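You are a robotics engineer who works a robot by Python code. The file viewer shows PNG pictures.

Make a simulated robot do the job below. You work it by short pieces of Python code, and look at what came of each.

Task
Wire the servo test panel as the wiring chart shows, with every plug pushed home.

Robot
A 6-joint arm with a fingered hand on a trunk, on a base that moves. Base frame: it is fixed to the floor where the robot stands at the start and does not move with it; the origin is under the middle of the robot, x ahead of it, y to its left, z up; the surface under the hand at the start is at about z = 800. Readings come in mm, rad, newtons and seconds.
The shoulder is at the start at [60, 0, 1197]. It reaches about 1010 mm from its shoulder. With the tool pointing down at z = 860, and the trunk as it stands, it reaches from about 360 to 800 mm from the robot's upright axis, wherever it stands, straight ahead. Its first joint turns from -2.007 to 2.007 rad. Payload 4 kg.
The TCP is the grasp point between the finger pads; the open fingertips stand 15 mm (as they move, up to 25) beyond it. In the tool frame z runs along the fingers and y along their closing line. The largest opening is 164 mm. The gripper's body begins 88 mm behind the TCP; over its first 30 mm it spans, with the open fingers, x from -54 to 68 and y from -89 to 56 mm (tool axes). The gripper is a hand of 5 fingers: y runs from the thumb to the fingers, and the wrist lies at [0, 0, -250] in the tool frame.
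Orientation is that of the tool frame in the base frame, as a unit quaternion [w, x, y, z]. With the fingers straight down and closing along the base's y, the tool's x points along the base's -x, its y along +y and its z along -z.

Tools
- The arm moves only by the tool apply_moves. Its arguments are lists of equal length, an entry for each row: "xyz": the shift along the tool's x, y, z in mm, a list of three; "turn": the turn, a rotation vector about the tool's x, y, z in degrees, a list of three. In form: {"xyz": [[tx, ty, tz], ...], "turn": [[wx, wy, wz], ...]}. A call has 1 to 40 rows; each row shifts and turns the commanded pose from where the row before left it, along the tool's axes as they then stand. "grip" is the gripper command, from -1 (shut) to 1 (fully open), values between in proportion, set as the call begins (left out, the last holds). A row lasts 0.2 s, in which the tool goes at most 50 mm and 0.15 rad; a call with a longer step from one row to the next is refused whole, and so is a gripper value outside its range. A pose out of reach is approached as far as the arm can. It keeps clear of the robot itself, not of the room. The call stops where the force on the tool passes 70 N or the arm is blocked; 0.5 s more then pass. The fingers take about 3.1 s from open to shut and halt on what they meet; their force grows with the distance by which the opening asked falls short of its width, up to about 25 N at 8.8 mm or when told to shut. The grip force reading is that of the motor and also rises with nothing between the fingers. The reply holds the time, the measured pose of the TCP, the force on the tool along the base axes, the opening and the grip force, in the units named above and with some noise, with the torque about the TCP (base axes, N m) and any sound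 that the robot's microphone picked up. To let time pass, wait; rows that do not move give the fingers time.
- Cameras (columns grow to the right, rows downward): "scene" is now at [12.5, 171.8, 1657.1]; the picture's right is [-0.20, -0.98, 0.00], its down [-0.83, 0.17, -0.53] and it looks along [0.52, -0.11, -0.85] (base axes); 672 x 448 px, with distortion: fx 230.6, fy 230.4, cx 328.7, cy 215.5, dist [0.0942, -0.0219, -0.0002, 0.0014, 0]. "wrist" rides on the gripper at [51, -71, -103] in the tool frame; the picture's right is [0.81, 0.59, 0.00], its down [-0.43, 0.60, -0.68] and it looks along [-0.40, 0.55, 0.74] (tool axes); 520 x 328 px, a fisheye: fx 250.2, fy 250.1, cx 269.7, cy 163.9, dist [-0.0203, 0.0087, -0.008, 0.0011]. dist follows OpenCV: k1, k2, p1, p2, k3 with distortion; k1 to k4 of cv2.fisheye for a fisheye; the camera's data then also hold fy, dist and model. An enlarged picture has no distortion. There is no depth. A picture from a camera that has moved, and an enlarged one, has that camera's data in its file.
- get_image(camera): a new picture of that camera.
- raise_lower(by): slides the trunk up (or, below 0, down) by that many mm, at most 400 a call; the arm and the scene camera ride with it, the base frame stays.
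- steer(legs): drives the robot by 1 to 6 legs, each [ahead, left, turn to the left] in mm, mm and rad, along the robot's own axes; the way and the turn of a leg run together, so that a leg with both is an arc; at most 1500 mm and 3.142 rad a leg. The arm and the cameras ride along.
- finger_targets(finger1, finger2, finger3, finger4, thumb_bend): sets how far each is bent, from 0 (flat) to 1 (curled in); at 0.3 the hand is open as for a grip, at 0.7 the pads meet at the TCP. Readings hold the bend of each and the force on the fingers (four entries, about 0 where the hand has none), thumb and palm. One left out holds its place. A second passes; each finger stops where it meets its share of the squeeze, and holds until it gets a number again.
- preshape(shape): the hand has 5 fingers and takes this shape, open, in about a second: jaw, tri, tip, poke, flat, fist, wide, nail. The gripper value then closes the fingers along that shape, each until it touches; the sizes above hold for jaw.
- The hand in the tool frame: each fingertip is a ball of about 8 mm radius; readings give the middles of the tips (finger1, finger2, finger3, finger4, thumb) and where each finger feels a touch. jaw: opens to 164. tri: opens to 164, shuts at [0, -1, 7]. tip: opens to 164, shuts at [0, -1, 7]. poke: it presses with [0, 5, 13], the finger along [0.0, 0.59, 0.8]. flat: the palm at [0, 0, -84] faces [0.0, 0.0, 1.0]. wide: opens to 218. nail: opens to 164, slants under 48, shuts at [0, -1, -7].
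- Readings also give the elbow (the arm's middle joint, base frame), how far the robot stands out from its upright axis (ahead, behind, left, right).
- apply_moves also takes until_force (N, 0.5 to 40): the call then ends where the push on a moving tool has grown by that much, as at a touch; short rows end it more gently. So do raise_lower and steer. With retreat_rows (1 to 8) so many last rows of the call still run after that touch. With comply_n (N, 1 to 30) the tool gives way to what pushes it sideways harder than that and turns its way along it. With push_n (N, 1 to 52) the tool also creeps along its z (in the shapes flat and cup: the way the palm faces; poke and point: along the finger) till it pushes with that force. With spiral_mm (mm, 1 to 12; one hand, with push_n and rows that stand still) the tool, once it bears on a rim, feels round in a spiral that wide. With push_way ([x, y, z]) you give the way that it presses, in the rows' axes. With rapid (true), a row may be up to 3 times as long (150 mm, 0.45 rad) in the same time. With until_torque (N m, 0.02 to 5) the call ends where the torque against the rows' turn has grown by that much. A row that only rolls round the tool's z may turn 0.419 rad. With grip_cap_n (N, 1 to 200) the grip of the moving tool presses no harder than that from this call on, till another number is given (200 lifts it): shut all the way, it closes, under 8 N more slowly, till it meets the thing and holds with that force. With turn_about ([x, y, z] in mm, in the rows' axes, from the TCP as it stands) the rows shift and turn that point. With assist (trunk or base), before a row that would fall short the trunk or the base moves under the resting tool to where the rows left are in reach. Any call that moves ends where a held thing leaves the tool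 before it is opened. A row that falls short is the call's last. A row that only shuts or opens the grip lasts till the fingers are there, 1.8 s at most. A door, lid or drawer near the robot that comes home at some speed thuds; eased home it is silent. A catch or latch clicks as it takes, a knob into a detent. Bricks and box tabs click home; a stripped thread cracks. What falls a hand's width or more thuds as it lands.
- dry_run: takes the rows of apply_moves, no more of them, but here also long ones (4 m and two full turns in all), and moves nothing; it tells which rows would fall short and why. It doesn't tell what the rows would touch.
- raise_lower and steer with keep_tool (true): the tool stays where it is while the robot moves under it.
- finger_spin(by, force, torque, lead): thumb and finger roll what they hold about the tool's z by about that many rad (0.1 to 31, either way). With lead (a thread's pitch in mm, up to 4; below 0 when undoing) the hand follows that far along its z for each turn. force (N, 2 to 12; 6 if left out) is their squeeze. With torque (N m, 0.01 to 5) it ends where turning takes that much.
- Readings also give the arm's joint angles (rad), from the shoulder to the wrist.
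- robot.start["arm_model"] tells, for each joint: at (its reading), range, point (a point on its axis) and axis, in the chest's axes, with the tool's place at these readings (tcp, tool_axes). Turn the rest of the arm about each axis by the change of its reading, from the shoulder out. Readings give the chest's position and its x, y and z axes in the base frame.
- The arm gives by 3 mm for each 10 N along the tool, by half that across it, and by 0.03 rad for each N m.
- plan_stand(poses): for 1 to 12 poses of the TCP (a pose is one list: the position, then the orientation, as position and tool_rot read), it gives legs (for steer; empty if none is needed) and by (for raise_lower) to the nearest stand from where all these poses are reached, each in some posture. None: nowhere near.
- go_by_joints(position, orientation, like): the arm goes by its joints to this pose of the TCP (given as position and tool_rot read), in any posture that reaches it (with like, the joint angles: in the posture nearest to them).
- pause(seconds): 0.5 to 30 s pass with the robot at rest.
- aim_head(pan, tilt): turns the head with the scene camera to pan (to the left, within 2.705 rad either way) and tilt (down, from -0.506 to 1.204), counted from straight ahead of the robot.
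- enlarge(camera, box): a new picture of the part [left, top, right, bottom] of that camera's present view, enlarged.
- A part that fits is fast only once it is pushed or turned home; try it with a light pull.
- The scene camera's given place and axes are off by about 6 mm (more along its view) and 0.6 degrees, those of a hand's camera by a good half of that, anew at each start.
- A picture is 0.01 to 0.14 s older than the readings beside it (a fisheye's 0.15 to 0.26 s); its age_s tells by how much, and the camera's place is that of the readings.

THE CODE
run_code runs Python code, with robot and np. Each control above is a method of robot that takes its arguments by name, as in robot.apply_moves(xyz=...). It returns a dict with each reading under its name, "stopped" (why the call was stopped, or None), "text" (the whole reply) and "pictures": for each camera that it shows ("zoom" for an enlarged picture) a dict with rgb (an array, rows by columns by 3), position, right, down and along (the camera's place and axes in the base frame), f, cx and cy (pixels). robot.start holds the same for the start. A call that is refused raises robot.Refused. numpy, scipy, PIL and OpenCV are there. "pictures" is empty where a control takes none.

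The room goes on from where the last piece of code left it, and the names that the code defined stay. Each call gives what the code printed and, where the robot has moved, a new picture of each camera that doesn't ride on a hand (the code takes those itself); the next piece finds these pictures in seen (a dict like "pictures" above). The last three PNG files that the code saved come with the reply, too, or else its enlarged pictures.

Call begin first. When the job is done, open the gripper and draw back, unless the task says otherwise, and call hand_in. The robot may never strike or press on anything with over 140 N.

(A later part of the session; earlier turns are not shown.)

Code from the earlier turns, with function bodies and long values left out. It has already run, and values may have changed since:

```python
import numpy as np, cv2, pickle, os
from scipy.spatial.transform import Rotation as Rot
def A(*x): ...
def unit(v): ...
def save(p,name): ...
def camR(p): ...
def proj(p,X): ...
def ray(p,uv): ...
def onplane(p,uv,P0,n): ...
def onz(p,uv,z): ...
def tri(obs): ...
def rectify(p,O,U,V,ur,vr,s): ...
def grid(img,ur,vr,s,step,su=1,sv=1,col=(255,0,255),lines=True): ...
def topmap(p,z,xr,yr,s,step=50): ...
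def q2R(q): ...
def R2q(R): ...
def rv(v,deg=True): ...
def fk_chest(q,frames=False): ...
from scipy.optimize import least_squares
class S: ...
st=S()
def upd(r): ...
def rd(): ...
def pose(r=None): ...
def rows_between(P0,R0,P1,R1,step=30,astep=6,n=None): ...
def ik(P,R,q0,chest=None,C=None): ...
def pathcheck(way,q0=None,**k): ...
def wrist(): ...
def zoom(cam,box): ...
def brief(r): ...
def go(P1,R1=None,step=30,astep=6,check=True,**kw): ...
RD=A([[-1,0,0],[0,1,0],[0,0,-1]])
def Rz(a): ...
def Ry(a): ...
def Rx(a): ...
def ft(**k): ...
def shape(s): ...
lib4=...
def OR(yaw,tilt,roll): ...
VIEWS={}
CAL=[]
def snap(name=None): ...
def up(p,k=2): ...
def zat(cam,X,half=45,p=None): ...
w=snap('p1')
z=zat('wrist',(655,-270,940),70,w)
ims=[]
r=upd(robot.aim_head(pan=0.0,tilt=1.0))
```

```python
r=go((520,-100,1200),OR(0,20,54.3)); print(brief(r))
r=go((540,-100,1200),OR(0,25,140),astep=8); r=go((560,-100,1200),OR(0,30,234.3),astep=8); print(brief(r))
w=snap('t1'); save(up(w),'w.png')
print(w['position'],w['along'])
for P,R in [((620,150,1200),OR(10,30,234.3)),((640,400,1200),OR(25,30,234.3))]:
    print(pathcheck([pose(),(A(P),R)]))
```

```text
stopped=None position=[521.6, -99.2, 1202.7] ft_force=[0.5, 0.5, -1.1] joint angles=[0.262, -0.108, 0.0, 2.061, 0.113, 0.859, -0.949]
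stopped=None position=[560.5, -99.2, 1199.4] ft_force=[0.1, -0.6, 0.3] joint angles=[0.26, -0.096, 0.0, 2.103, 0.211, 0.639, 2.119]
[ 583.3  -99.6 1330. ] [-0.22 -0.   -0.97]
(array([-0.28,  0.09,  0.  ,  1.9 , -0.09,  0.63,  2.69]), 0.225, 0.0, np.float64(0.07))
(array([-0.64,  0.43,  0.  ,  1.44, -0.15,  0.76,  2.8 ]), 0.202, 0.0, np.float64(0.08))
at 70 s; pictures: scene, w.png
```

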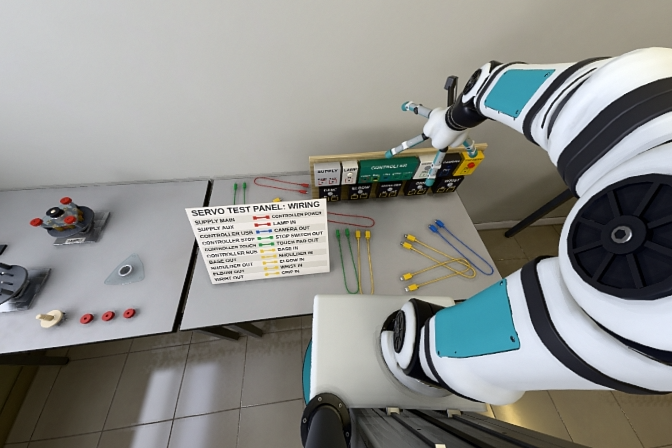

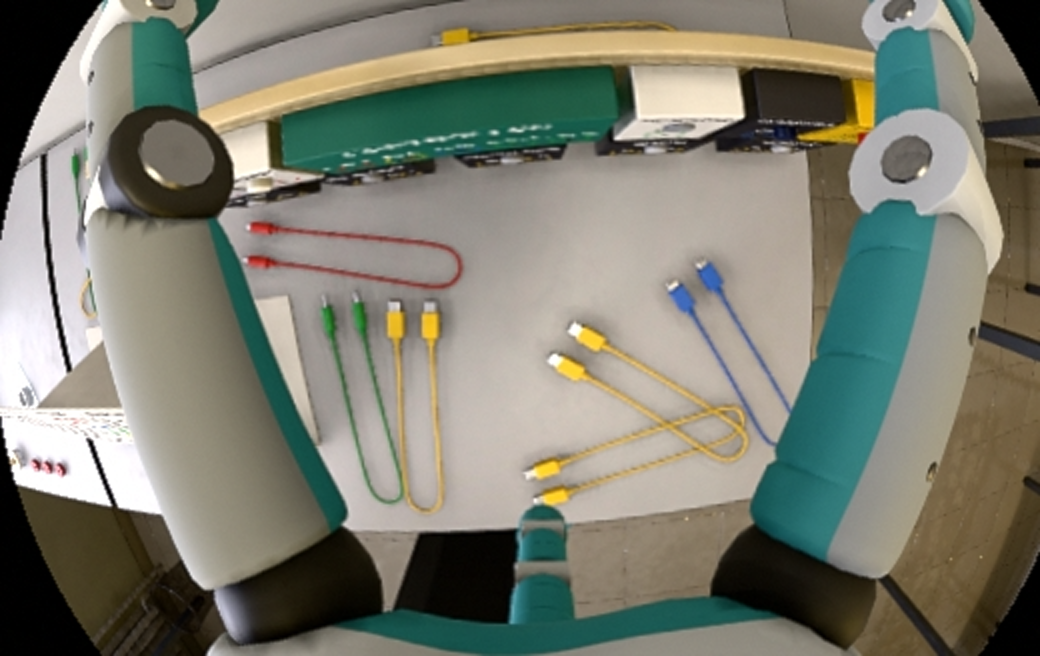

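```python
def ztile(name,boxes,cam='wrist'):
    out=[zoom(cam,b) for b in boxes]; VIEWS[name+'_z']=out; return out
ztile('t1',[[130,90,270,230],[250,110,390,250],[200,0,340,120]])
r=go((640,-50,1210),OR(0,35,234.3)); w=snap('t2'); a=up(w); print(w['position'])
r=go((620,200,1200),OR(10,30,234.3)); w=snap('t3'); b=up(w); print(w['position'])
r=go((630,420,1200),OR(15,30,234.3)); w=snap('t4'); c=up(w); print(w['position'])
save(a,'a.png');save(b,'b.png');save(c,'c.png')
```

```text
[ 649.9  -50.6 1343.3]
[ 640.6  203.9 1336.3]
Traceback (most recent call last):
  File "code12", line 7, in <module>
    r=go((630,420,1200),OR(15,30,234.3)); w=snap('t4'); c=up(w); print(w['position'])
Exception: path bad (array([-0.71,  0.46,  0.  ,  1.4 , -0.3 ,  0.82,  3.12]), -0.115, 0.0, np.float64(0.08))
at 74 s; pictures: scene, 090_zoom.png, 091_zoom.png, 092_zoom.png
```

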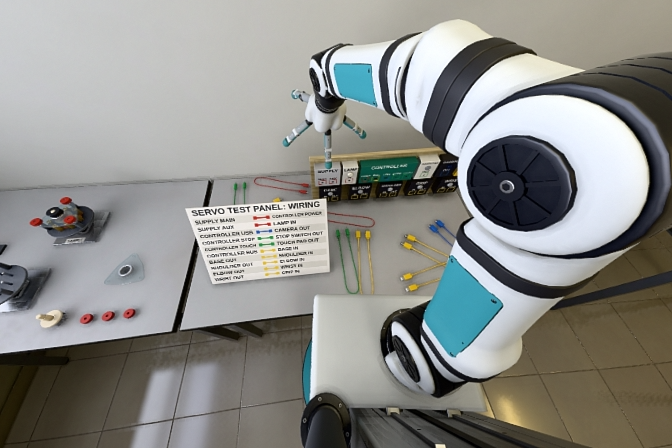

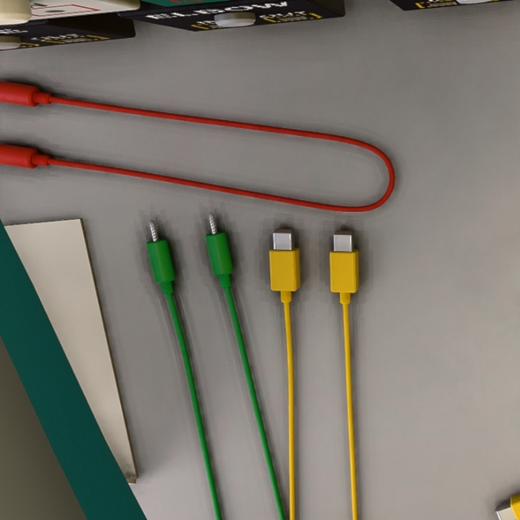

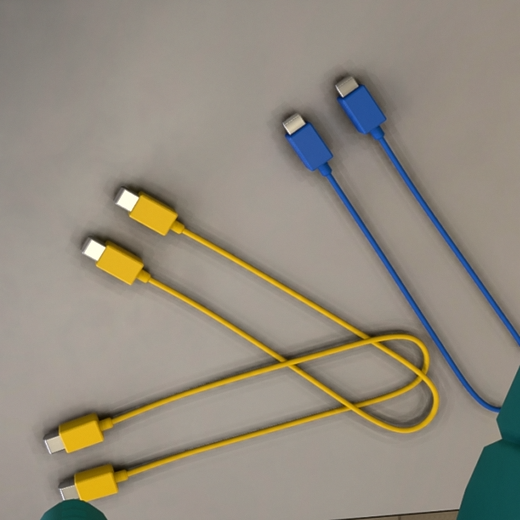

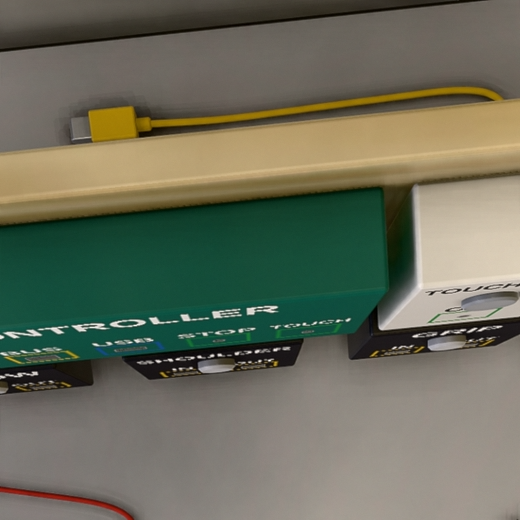

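```python
r=go((630,420,1200),OR(28,30,225)); w=snap('t4'); c=up(w); print(w['position'])
save(a,'a.png');save(b,'b.png');save(c,'c.png')
```

```text
[ 643.8  442.2 1332.1]
at 76 s; pictures: scene, a.png, b.png, c.png
```

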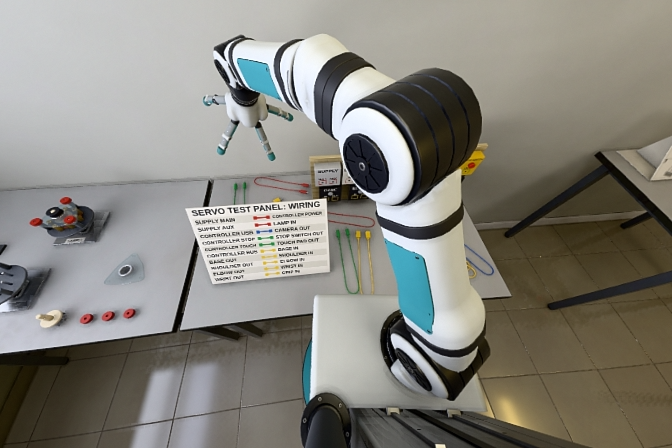

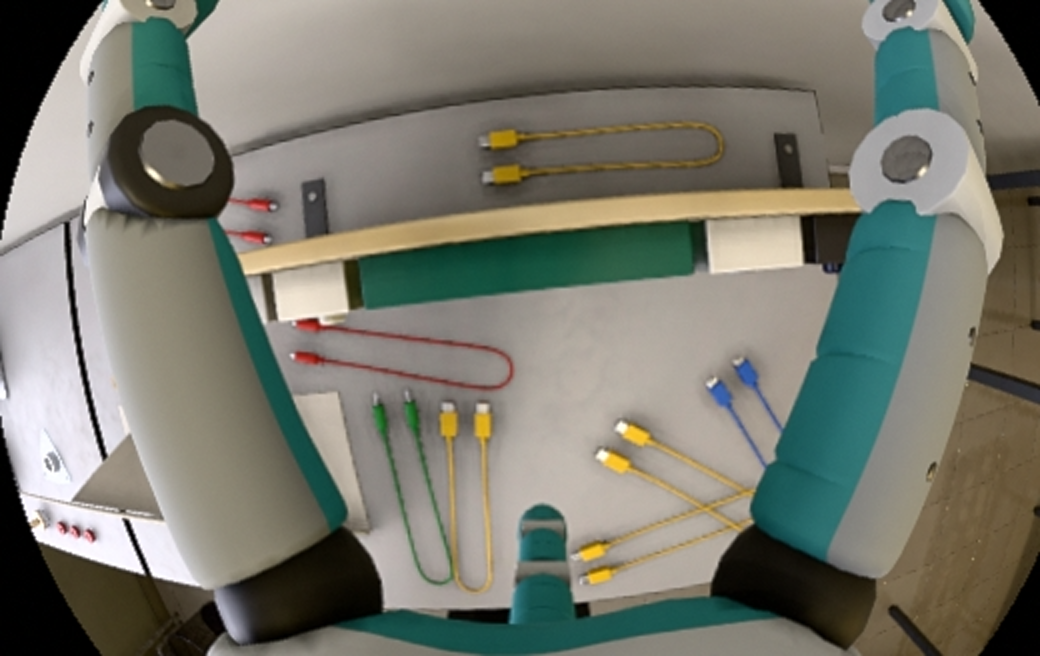

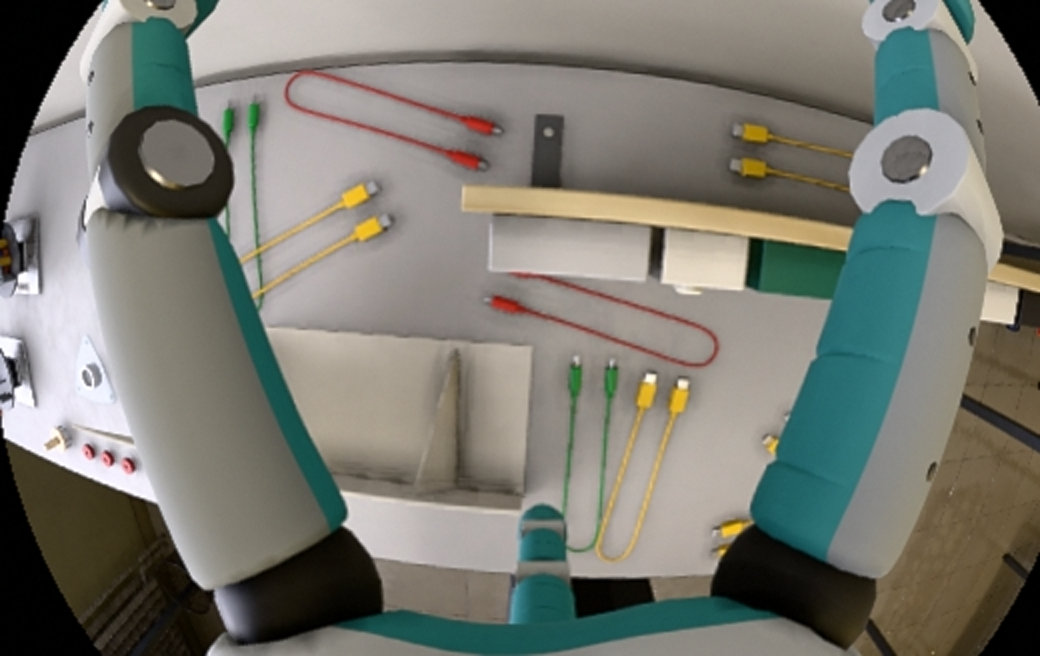

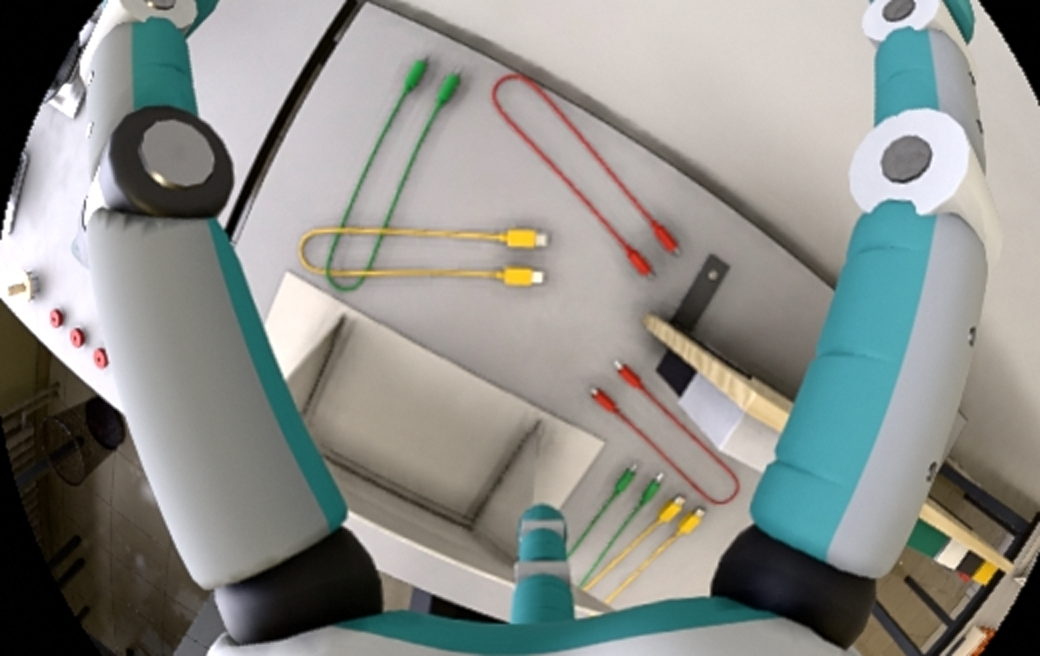

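```python
V=VIEWS
def h(u,v): return ((u+.5)/2-.5,(v+.5)/2-.5)
print('chart foot rear right',tri([(V['t2'],h(338,393)),(V['t3'],h(531,347)),(V['t4'],h(604,442)),(V['t1'],h(288,296))]))
print('chart foot rear left',onz(V['t4'],h(287,272),803))
zc={'position': A(12.5,171.8,1657.1),'right':A(-1.969e-01,-9.804e-01,5.000e-04),'down':A(-0.8302,0.1665,-0.532),'along':A(0.5215,-0.1052,-0.8467),'f':836.2,'cx':694.5,'cy':92.5}
print('chart top right',tri([(zc,(568,33)),(V['t3'],h(521,508))]))
print('chart bot right',tri([(zc,(627,294)),(V['t1'],h(319,444))]))
print('chart top left',tri([(zc,(41,156)),(V['t2'],h(71,502))]))
print('panel top left back',tri([(V['t3'],h(462,186)),(V['t4'],h(648,313))]))
print('bracket screw',tri([(V['t3'],h(548,132)),(V['t4'],h(712,274)),(V['t2'],h(314,196))]))
print('table rear right',onz(V['t2'],h(815,90),800),'rear left',onz(V['t4'],h(368,2),800))
save(topmap(V['t2'],805,(200,900),(-500,300),1.2),'a.png')
save(topmap(V['t4'],805,(200,900),(0,800),1.2),'b.png')
```

```text
chart foot rear right (array([502.32, 192.55, 801.46]), [0.8, 0.7, 0.7, 0.8])
chart foot rear left [459.19 609.96 803.  ]
chart top right (array([ 462.05,  190.6 , 1061.78]), [4.9, 3.3])
chart bot right (array([310.53, 183.4 , 794.1 ]), [1.0, 0.4])
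chart top left (array([ 402.29,  590.32, 1019.95]), [80.0, 18.7])
panel top left back (array([656.19, 279.17, 885.01]), [2.2, 2.2])
bracket screw (array([736.22, 212.87, 801.09]), [0.4, 0.6, 0.5])
table rear right [ 880.84 -398.47  800.  ] rear left [762.5  716.89 800.  ]
at 76 s; pictures: a.png, b.png
```

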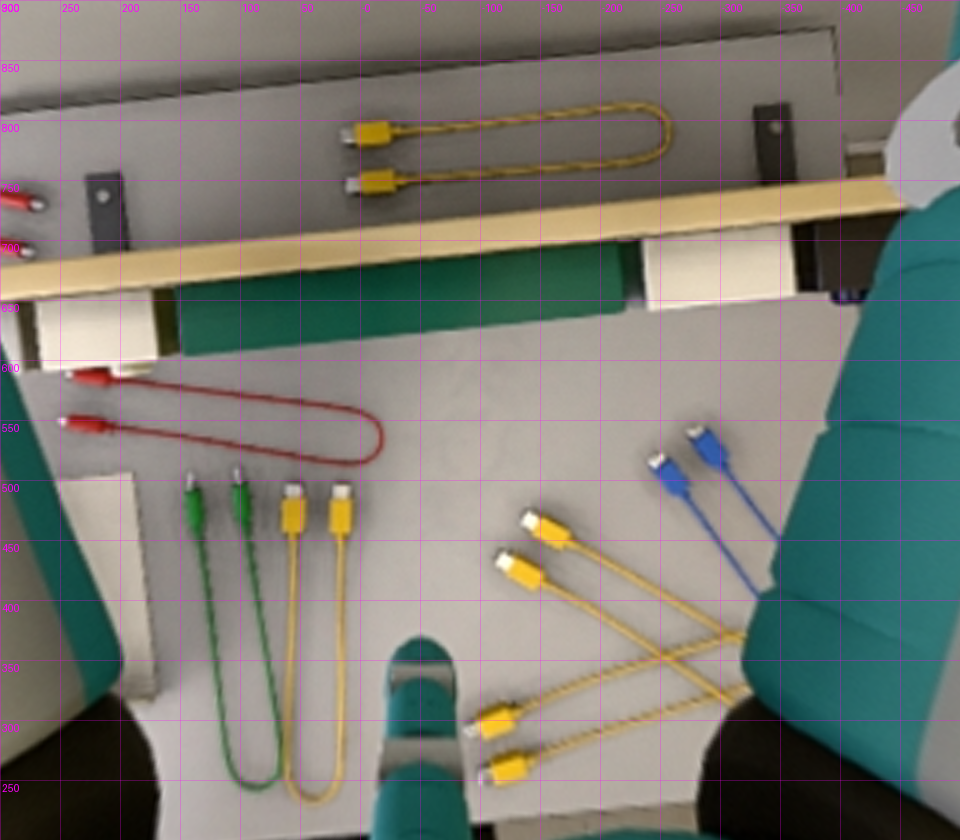

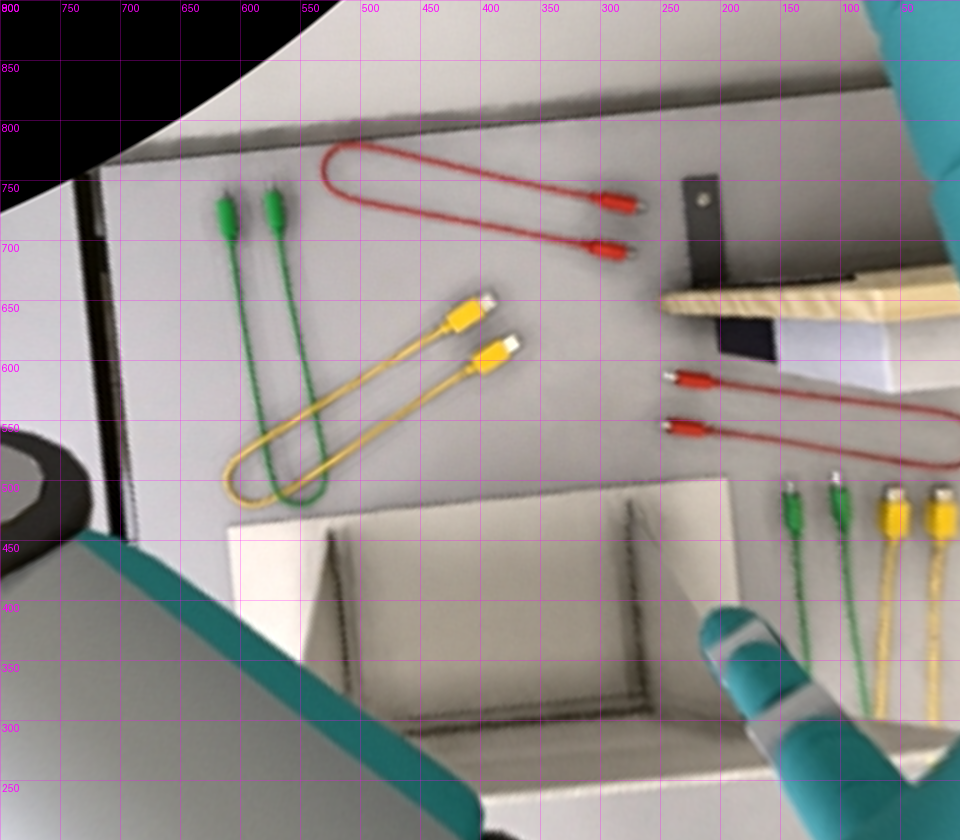

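```python
r=go((560,0,1220),OR(5,25,200)); r=go((540,-50,1200),OR(5,20,120),astep=8); r=go((540,-80,1200),OR(5.9,20,54.3),astep=8); print(brief(r))
r=upd(robot.steer(legs=[[-200,-30,0]])); print(r['text'])
for P,R in [((470,-100,1100),OR(5.9,30,54.3)),((470,-100,980),OR(5.9,45,54.3))]:
    print(pathcheck([pose(),(A(P),R)]))
```

```text
stopped=None position=[540.4, -79.2, 1201.6] ft_force=[0.0, -0.6, 0.5] joint angles=[0.222, -0.068, 0.0, 2.019, 0.141, 0.867, -1.025]
time: 86.1
position: [340.0, -106.7, 1201.7]
tool_rot: [0.148, 0.403, 0.899, 0.085]
ft_force: [-0.2, 0.1, -0.3]
wrist_torque: [-0.01, 0.0, -0.02]
width: 217.8
grip_force: 0.1
shape: wide
bend: [0.0, 0.0, 0.08, 0.0, 0.0]
finger forces: [0.1, 0.0, 0.0, 0.0, 0.1, 0.0]
fingertips: [[113.4, -37.1, -10.9], [70.2, 96.5, -11.8], [-67.3, 91.9, -7.2], [-113.0, -36.5, -11.4], [0.1, -116.9, -13.7]]
joint angles: [0.22, -0.068, 0.0, 2.019, 0.14, 0.867, -1.019]
elbow: [-124.7, -32.9, 1551.4]
trunk travel left (down, up): [-725.0, 265.0]
robot x, y, heading: [-200.7, -29.3, 0.002]
stands out: [655.0, 329.0, 308.0, 308.0]
chest position: [-199.8, -28.3, 1197.2]
chest axes: [[1.0, 0.0035, -0.0004], [-0.0035, 1.0, -0.0006], [0.0004, 0.0006, 1.0]]
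head pan, tilt: [-0.002, 1.0]
(array([ 0.18,  0.31,  0.  ,  1.89,  0.31,  0.46, -1.15]), 0.31, 0.0, np.float64(0.08))
(array([ 0.21,  0.51,  0.  ,  2.1 ,  2.38,  0.32, -3.25]), -0.248, 0.0, np.float64(0.58))
at 86 s; pictures: scene
```

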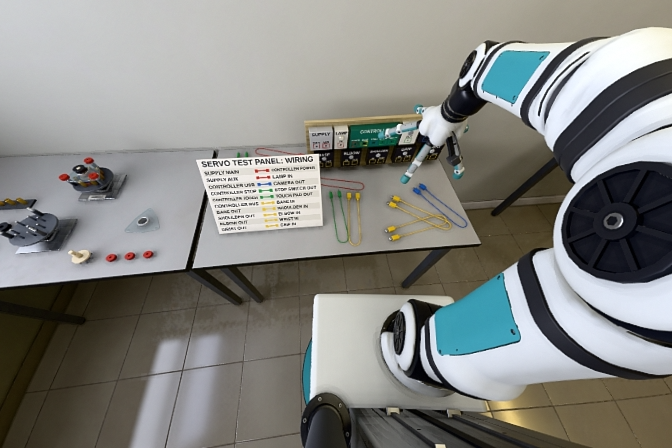

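```python
r=go((420,-100,1230),OR(5.9,35,54.3))
r=upd(robot.raise_lower(by=-230)); print(brief(r),r['chest position'])
r=upd(robot.aim_head(pan=-0.15,tilt=0.7))
r=go((480,-120,975),OR(5.9,46,54.3)); print(brief(r))
w=snap('f1'); save(up(w),'w.png'); print(w['position'],w['along'])
```

```text
stopped=None position=[419.9, -99.8, 1000.1] ft_force=[-0.3, 0.0, -0.2] joint angles=[0.209, -0.007, 0.0, 1.965, 0.312, 0.621, -1.136] [-197.9, -29.3, 969.0]
stopped=None position=[479.9, -120.3, 975.4] ft_force=[-0.5, 0.0, 0.7] joint angles=[0.246, 0.12, 0.0, 1.969, 0.738, 0.365, -1.573]
[ 345.7 -133.6  981.2] [ 0.99  0.1  -0.02]
at 93 s; pictures: scene, w.png
```

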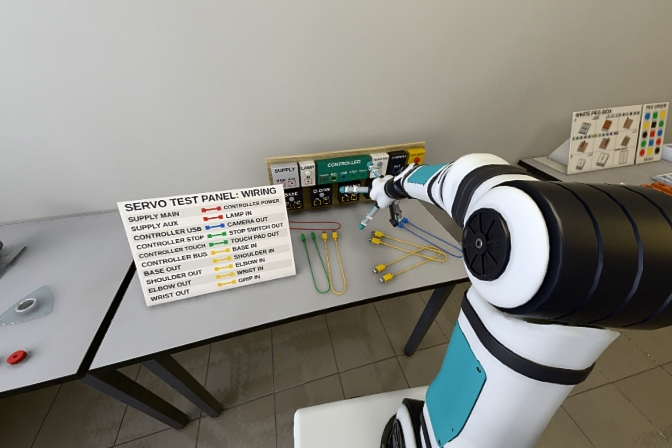

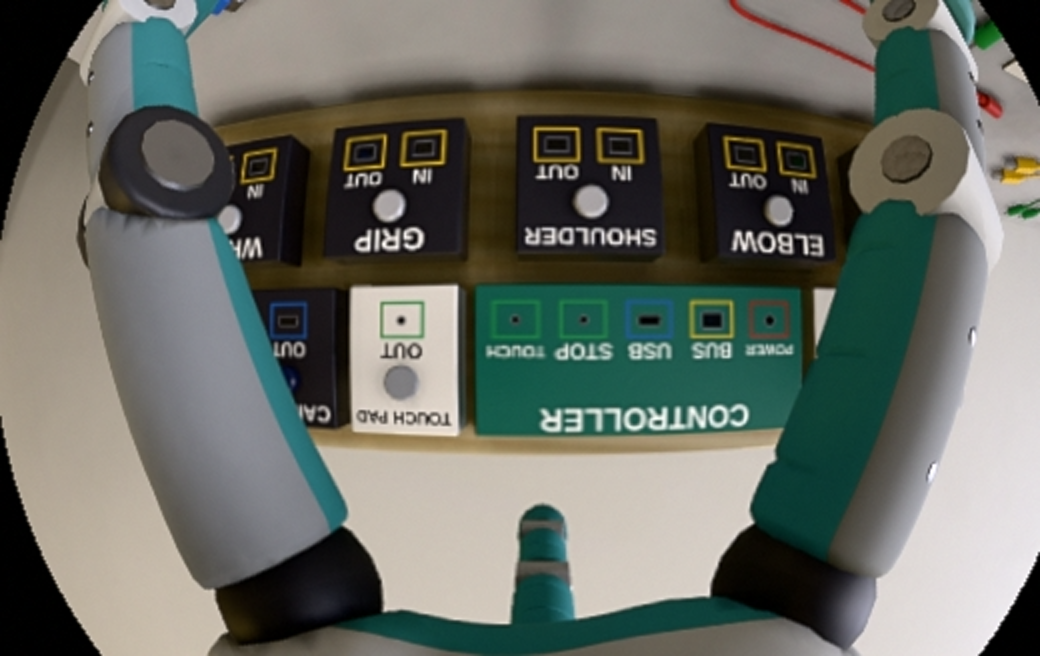

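```python
w=V['f1']
for n,a_,b_ in [('GRIP OUT',(366,153),(493,165)),('SH OUT',(556,144),(632,158)),('EL IN',(796,160),(802,160)),('TP',(402,320),(524,264)),('BUS',(711,320),(762,255)),('CAM',(288,321),(426,270))]:
    print(n,tri([(w,h(*a_)),(V['p1'],h(*b_))]))
z=zoom('wrist',[262,45,332,115]); save(up(z,1.5)[::-1,::-1].copy(),'a.png')
z=zoom('wrist',[310,125,380,195]); save(up(z,1.5)[::-1,::-1].copy(),'b.png')
z=zoom('wrist',[240,125,310,195]); save(up(z,1.5)[::-1,::-1].copy(),'c.png')
```

```text
GRIP OUT (array([ 650.8 , -218.79,  860.27]), [0.9, 0.7])
SH OUT (array([644.4 , -94.12, 857.11]), [0.2, 0.2])
EL IN (array([632.11,  77.37, 854.43]), [0.5, 0.4])
TP (array([ 651.34, -189.45,  969.68]), [0.8, 0.7])
BUS (array([635.32,   1.32, 969.25]), [1.4, 1.1])
CAM (array([ 655.83, -268.1 ,  970.28]), [0.5, 0.4])
at 93 s; pictures: a.png, b.png, c.png
```

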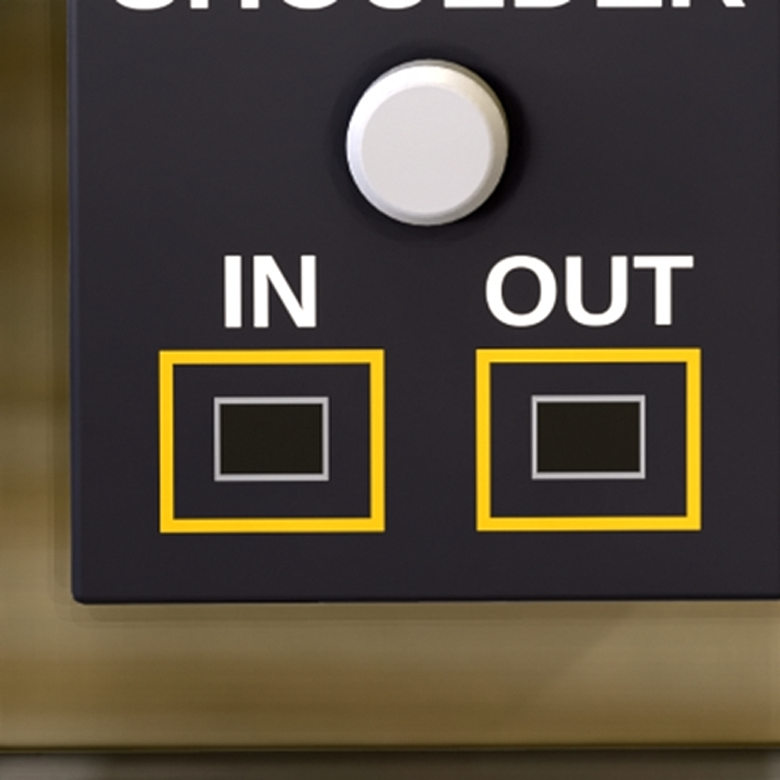

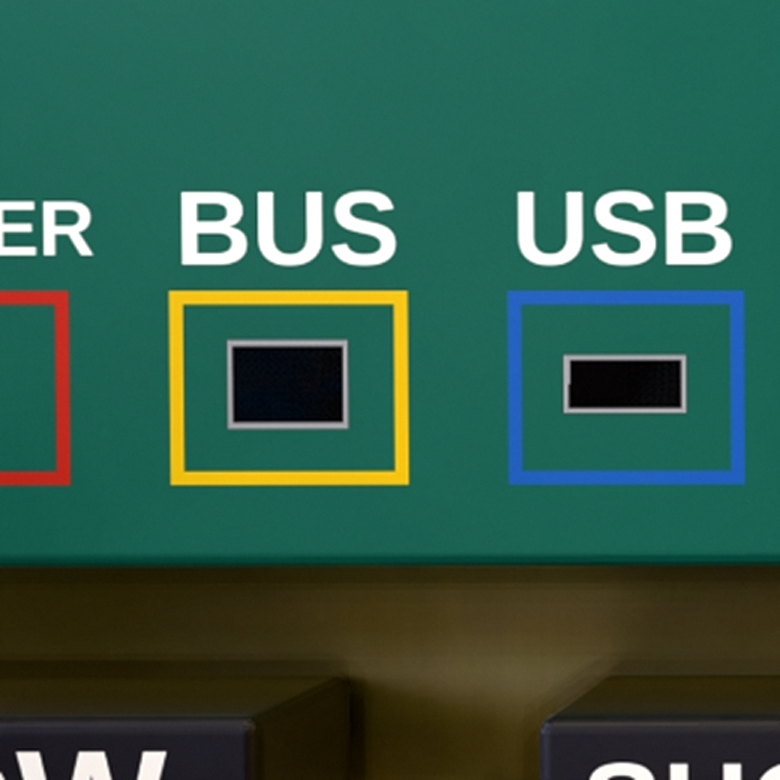

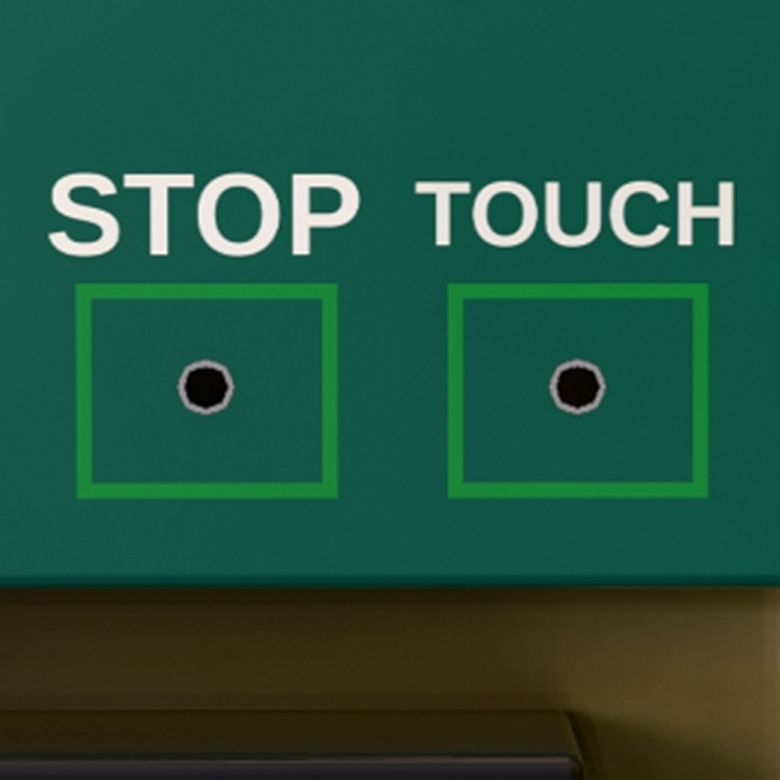

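```python
ang=5.0
N=A(np.cos(np.radians(ang)),np.sin(np.radians(ang)),0); L=A(-N[1],N[0],0); Z=A(0,0,1)
U0=float(A(644.4,-94.1,0)@N)
def pmap(p,vr=(-440,200),zr=(800,1070),s=1.9,step=20):
    ur=(-vr[1],-vr[0]); wr=(-zr[1],-zr[0])
    return grid(rectify(p,N*U0,-L,-Z,ur,wr,s),ur,wr,s,step,-1,-1,lines=False)
save(pmap(V['f1']),'a.png'); save(pmap(V['p1']),'b.png')
z=zoom('scene',[260,130,430,220]); save(pmap(z),'c.png'); print(U0)
```

```text
633.7465080577662
at 93 s; pictures: a.png, b.png, c.png
```

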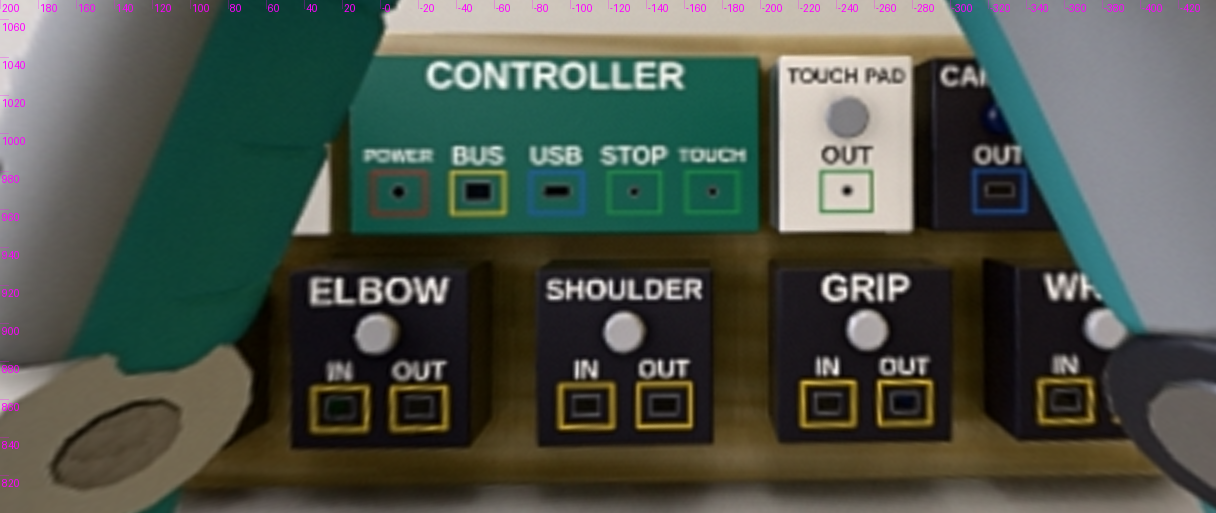

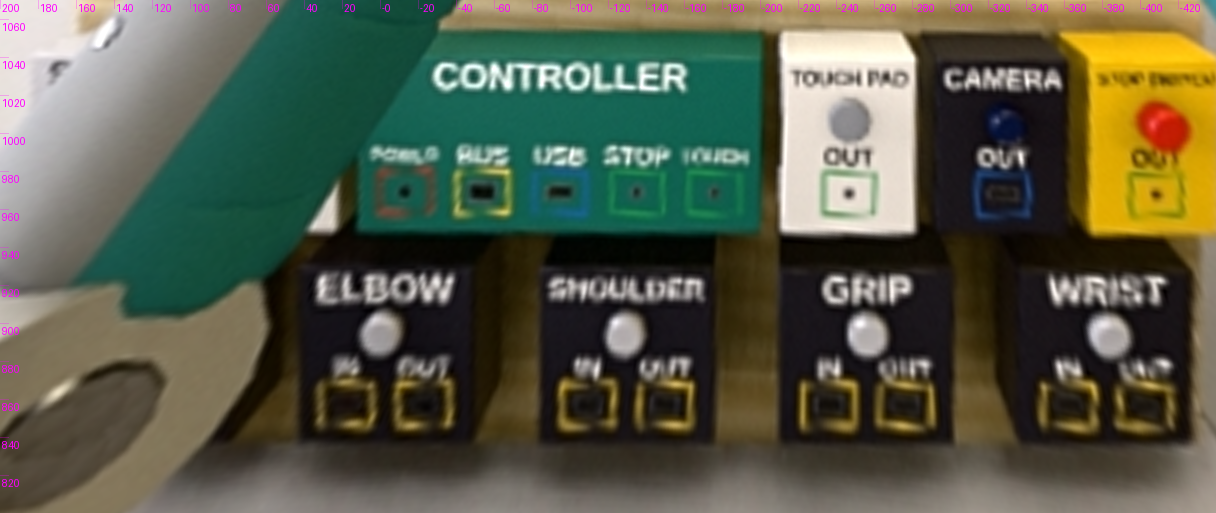

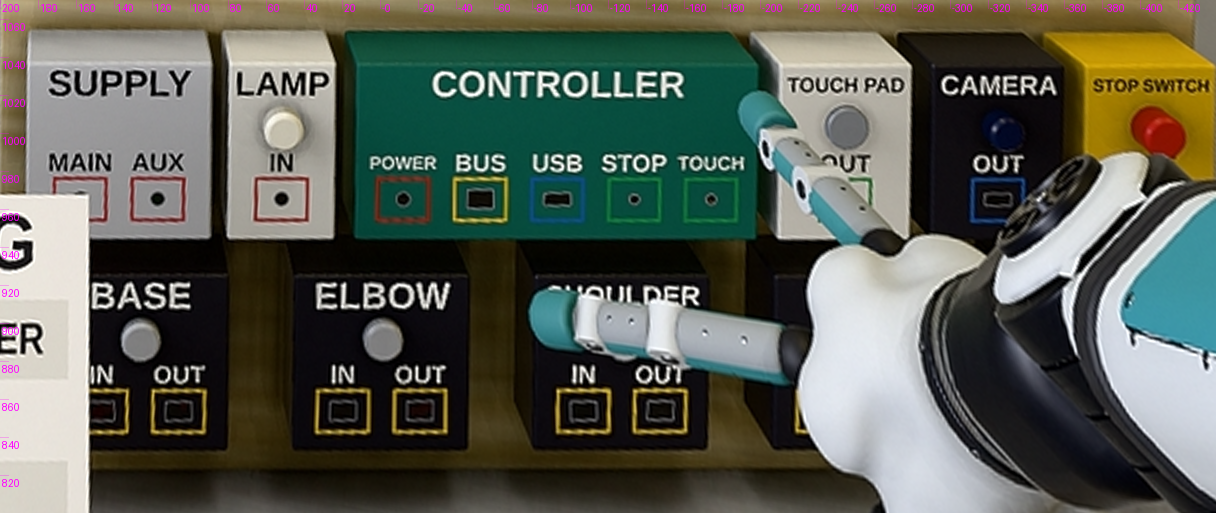

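```python
lib5=r'''
def ringT(s):
    xs=np.arange(-17,17+1e-6,1/s); ys=np.arange(-14,14+1e-6,1/s); X,Y=np.meshgrid(abs(xs),abs(ys))
    d=np.maximum(X-13.6,Y-10.85)
    return np.clip((0.9-abs(d))*s/1.5+0.5,0,1).astype(np.float32)
def findsock(z,X,s=6,m=7):
    img=rectify(z,X,-L,-Z,(-17-m,17+m+1e-6),(-14-m,14+m+1e-6),s).astype(np.float32)
    T=ringT(s); med=np.median(img.reshape(-1,3),0)
    D=np.linalg.norm(img-med,axis=2); D=np.minimum(D,np.percentile(D,95)).astype(np.float32)
    c=cv2.matchTemplate(D,T,cv2.TM_CCOEFF_NORMED); j,i=np.unravel_index(c.argmax(),c.shape)
    if not(0<i<c.shape[1]-1 and 0<j<c.shape[0]-1): return None,0
    di=0.5*(c[j,i-1]-c[j,i+1])/(c[j,i-1]-2*c[j,i]+c[j,i+1]); dj=0.5*(c[j-1,i]-c[j+1,i])/(c[j-1,i]-2*c[j,i]+c[j+1,i])
    Y=A(X)-L*((i+di)/s-m)-Z*((j+dj)/s-m)
    return Y,float(c.max())
OBS=[]
def survey(name,names=None):
    w=snap(name); n=0; out=[]
    for k,X in SOCK.items():
        if names and k not in names: continue
        u,v=proj(w,X)
        if not(60<u<460 and 25<v<300): continue
        z=zat('wrist',X,44,w) if False else zoom('wrist',[u-32,max(v-32,0),u+32,max(v-32,0)+64])
        Y,c=findsock(z,X)
        if c>0.6: OBS.append((name,k,A(w['position']),camR(w),camR(w)@unit(Y-z['position']),c)); out.append(f'{k}:{c:.2f}({(Y-X)@L:.1f},{(Y-X)[2]:.1f})')
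    print(name,w['position'],' '.join(out))
'''
open('lib5.py','w').write(lib5); exec(lib5)
SV=dict(MAIN=158,AUX=117,LAMP=52,POWER=-11,BUS=-52,USB=-93,STOP=-134,TOUCH=-175,TP=-246,CAM=-326,SS=-408)
SL=dict(BI=147,BO=106,EI=20,EO=-21,SI=-108,SO=-149,GI=-235,GO=-276,WI=-362,WO=-403)
SOCK={k:N*U0+L*v+Z*969.5 for k,v in SV.items()}; SOCK.update({k:N*U0+L*v+Z*857 for k,v in SL.items()})
survey('f1')
for i,(P,R) in enumerate([((490,-280,975),OR(0,44,54.3)),((490,-20,985),OR(20,42,54.3)),((480,-100,1000),OR(5,30,0)),((480,-100,1000),OR(5,35,110))]):
    print(pathcheck([pose(),(A(P),R)]))
```

```text
f1 [ 345.7 -133.6  981.2] POWER:0.85(2.0,-0.0) BUS:0.79(1.5,0.2) STOP:0.64(1.0,0.4) TOUCH:0.73(1.1,0.5) TP:0.87(1.2,0.7) CAM:0.78(0.9,0.8) EI:0.80(2.0,-1.2) EO:0.82(1.3,-0.7) SI:0.87(0.4,0.2) SO:0.88(0.4,0.6) GI:0.86(0.2,1.6) GO:0.84(0.9,1.9) WI:0.81(2.1,2.9)
(array([ 0.51,  0.29,  0.  ,  1.73,  0.72,  0.53, -1.65]), 0.459, 0.0, np.float64(0.05))
(array([ 0.1 ,  0.16,  0.  ,  1.87,  0.62,  0.52, -1.52]), 0.44, 0.0, np.float64(0.04))
(array([ 0.17,  0.19,  0.  ,  1.7 ,  0.18,  0.75, -1.92]), 0.442, 0.0, np.float64(0.08))
(array([ 0.18,  0.15,  0.  ,  1.78,  0.25,  0.63, -0.07]), 0.435, 0.0, np.float64(0.22))
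at 93 s; pictures: 134_zoom.png, 135_zoom.png, 136_zoom.png
```

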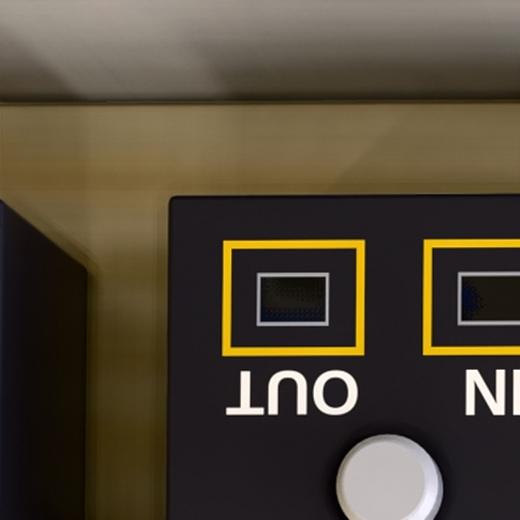

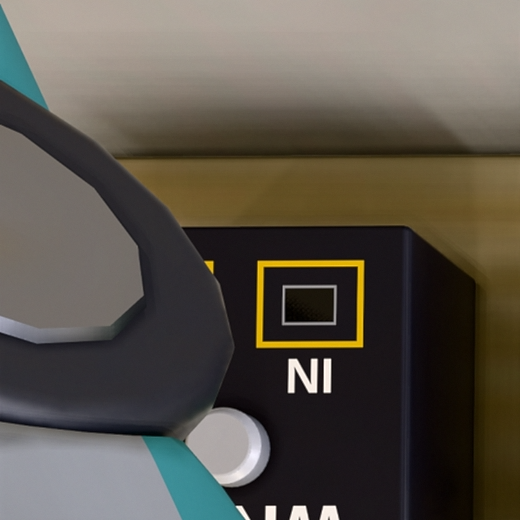

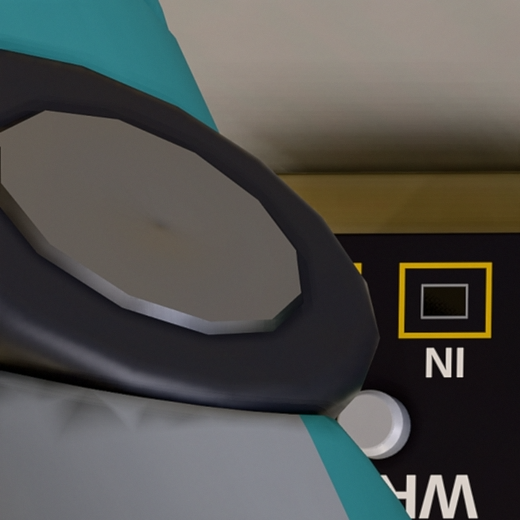

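```python
poses=[((490,-280,975),OR(0,44,54.3)),((500,-230,960),OR(-15,40,54.3)),((490,-120,980),OR(25,40,54.3)),((490,10,985),OR(25,42,54.3)),((470,-60,1000),OR(-10,32,10)),((470,-120,1000),OR(20,35,110)),((470,-150,1060),OR(5,15,54.3)),((400,-150,1020),OR(5,35,70))]
for i,(P,R) in enumerate(poses):
    r=go(P,R); rd(); survey(f's{i}')
save(np.zeros((8,8,3),np.uint8),'a.png')
```

```text
s0 [ 354.7 -279.7  988.5] TOUCH:0.65(5.1,1.9) TP:0.88(4.2,1.7) CAM:0.82(2.7,1.5) SS:0.83(4.1,1.2) SO:0.84(5.7,1.5) GI:0.88(4.0,1.8) GO:0.89(4.1,2.0) WI:0.87(3.8,2.5) WO:0.87(4.5,2.6)
s1 [ 370.2 -195.4  982.5] TP:0.86(2.5,2.3) CAM:0.82(1.6,2.0) SS:0.80(3.8,1.8) SO:0.79(3.5,2.1) GI:0.88(2.2,2.5) GO:0.88(2.5,2.7) WI:0.85(2.9,3.2) WO:0.84(4.0,3.4)
s2 [ 367.1 -176.3 1004.4] POWER:0.81(4.5,0.5) BUS:0.77(3.4,0.5) STOP:0.62(2.2,0.6) TOUCH:0.74(1.9,0.7) TP:0.88(1.4,0.8) EI:0.72(5.4,-1.7) EO:0.74(4.3,-1.2) SI:0.81(2.4,-0.4) SO:0.84(2.0,-0.0) GI:0.87(0.7,0.8) GO:0.88(1.1,1.2)
s3 [ 366.4  -46.6 1002. ] AUX:0.65(5.1,-0.5) LAMP:0.71(2.5,-0.4) POWER:0.83(-0.2,-0.3) BUS:0.79(-0.8,-0.2) USB:0.60(-1.2,-0.2) BI:0.65(5.4,-3.6) BO:0.67(3.8,-3.2) EI:0.76(0.1,-2.4) EO:0.78(-0.5,-1.9) SI:0.85(-1.5,-1.1) SO:0.86(-1.5,-0.6)
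s4 [ 352.7 -101.9 1055.1] AUX:0.69(6.0,-2.5) LAMP:0.75(3.8,-2.2) POWER:0.84(1.3,-1.9) BUS:0.78(0.7,-1.8) TP:0.85(0.0,-1.0) BI:0.70(6.4,-5.2) BO:0.72(5.2,-4.8) EI:0.76(2.0,-3.9) EO:0.78(1.2,-3.4) SI:0.84(0.0,-2.6) SO:0.85(-0.1,-2.2) GI:0.87(-1.0,-1.3) GO:0.86(-0.7,-0.9)
s5 [ 351.6  -87.5 1054. ] BUS:0.81(-1.5,0.1) STOP:0.64(-1.4,0.3) TOUCH:0.65(-0.9,0.2) TP:0.84(-0.3,0.3) CAM:0.75(0.1,0.3) SS:0.72(3.5,0.4) EO:0.86(-1.0,-0.4) SI:0.88(-1.3,0.5) SO:0.88(-0.9,0.9) GI:0.85(-0.6,1.7) GO:0.83(0.4,2.0) WI:0.78(2.2,2.7) WO:0.77(4.1,3.2)
s6 [ 356.1 -160.8 1137.5] POWER:0.86(2.8,-3.6) BUS:0.81(2.2,-3.4) TP:0.87(1.4,-2.2) CAM:0.78(0.7,-1.7) EI:0.78(3.9,-5.4) EO:0.81(3.1,-4.9) SI:0.85(1.9,-3.9) SO:0.87(1.8,-3.3) GI:0.87(0.9,-2.3) GO:0.87(1.3,-1.8) WI:0.85(1.6,-0.8) WO:0.84(2.7,-0.3)
s7 [ 268.5 -136.6 1055. ] POWER:0.87(1.2,-0.0) BUS:0.84(0.8,-0.0) STOP:0.64(0.8,0.2) TOUCH:0.65(1.0,0.1) TP:0.87(1.2,0.1) CAM:0.80(0.7,0.1) SS:0.79(3.0,0.1) EI:0.84(1.7,-0.8) EO:0.86(1.3,-0.5) SI:0.87(0.9,0.2) SO:0.89(1.0,0.3) GI:0.88(0.7,0.9) GO:0.87(1.3,1.1) WI:0.84(2.1,1.6) WO:0.84(3.4,2.0)
at 112 s; pictures: scene, a.png
```

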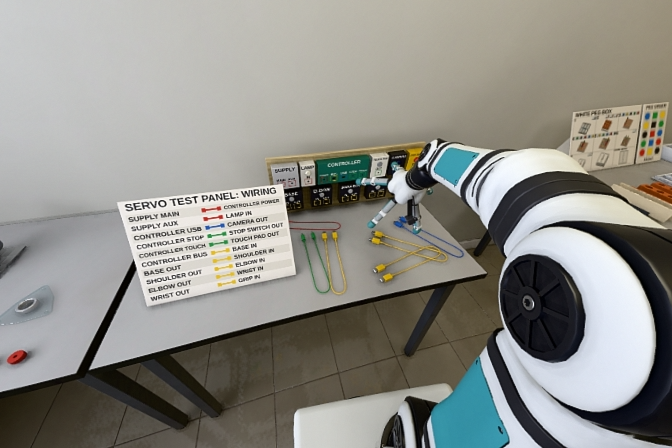

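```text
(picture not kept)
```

```python
keys=sorted(set(o[1] for o in OBS)); allv={**SV,**SL}
def unpack(x):
    a=np.radians(x[6]); n=A(np.cos(a),np.sin(a),0); l=A(-n[1],n[0],0)
    S_={k:n*(x[7]+(x[10] if k in SL else 0))+l*x[11+i]+Z*(x[8] if k in SV else x[9]) for i,k in enumerate(keys)}
    return S_
def res(x):
    S_=unpack(x); dR=rv(x[3:6]); out=[]
    for nm,k,p,Rc,d,c in OBS:
        q=dR.T@(Rc@(S_[k]-p)-x[:3]); out.append((unit(q)-d)*np.linalg.norm(q))
    return np.r_[np.ravel(out),x[:3]*0.03,x[3:6]*0.2]
x0=np.r_[np.zeros(6),5,U0,969.5,857,0,[allv[k] for k in keys]]
s=least_squares(res,x0); print(s.x[:11]); rr=res(s.x)[:-6].reshape(-1,3); print('rms',rr.std(0))
print({k:round(v,1) for k,v in zip(keys,s.x[11:])})
for nm in sorted(set(o[0] for o in OBS)):
    I=[i for i,o in enumerate(OBS) if o[0]==nm]; print(nm,rr[I].mean(0),rr[I].std(0))
J=s.jac; print('sd',np.sqrt(np.diag(np.linalg.inv(J.T@J)))[:11]*rr.std())
T=np.array([R.T@(p-P) for (P,R),p,Rc in CAL]); print(T.mean(0),T.std(0))
Ms=Rot.from_matrix([R.T@Rc.T for (P,R),p,Rc in CAL]); print(Ms.mean().as_matrix(),np.degrees((Ms*Ms.mean().inv()).as_rotvec()).std(0))
```

```text
[ -1.33  -2.29   0.47  -0.31  -0.03  -0.15   6.1  623.66 970.12 860.58  -0.1 ]
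rms [0.28 0.38 0.11]
{'AUX': np.float64(99.1), 'BI': np.float64(126.9), 'BO': np.float64(87.1), 'BUS': np.float64(-67.4), 'CAM': np.float64(-336.7), 'EI': np.float64(2.2), 'EO': np.float64(-37.7), 'GI': np.float64(-246.8), 'GO': np.float64(-286.7), 'LAMP': np.float64(35.3), 'POWER': np.float64(-27.3), 'SI': np.float64(-122.4), 'SO': np.float64(-162.0), 'SS': np.float64(-416.6), 'STOP': np.float64(-147.4), 'TOUCH': np.float64(-187.1), 'TP': np.float64(-256.9), 'USB': np.float64(-106.9), 'WI': np.float64(-371.4), 'WO': np.float64(-411.4)}
f1 [ 0.24  0.45 -0.06] [0.4  0.59 0.12]
s0 [-0.18 -0.14  0.09] [0.19 0.19 0.09]
s1 [-0.19 -0.48  0.04] [0.16 0.24 0.11]
s2 [-0.   -0.18  0.01] [0.13 0.06 0.03]
s3 [-0.27  0.33 -0.01] [0.21 0.11 0.11]
s4 [ 0.09 -0.21 -0.  ] [0.14 0.12 0.04]
s5 [-0.03 -0.05 -0.16] [0.32 0.29 0.11]
s6 [0.06 0.17 0.05] [0.11 0.26 0.07]
s7 [ 0.09 -0.08  0.07] [0.25 0.11 0.06]
sd [0.21 0.29 0.14 0.04 0.03 0.02 0.04 0.25 0.16 0.18 0.26]
[  51.35  -71.28 -103.55] [1.08 1.17 1.15]
[[ 0.81 -0.43 -0.4 ]
 [ 0.59  0.6   0.55]
 [-0.   -0.68  0.74]] [0.1  0.08 0.12]
at 112 s; pictures: none, as the robot has not moved
```

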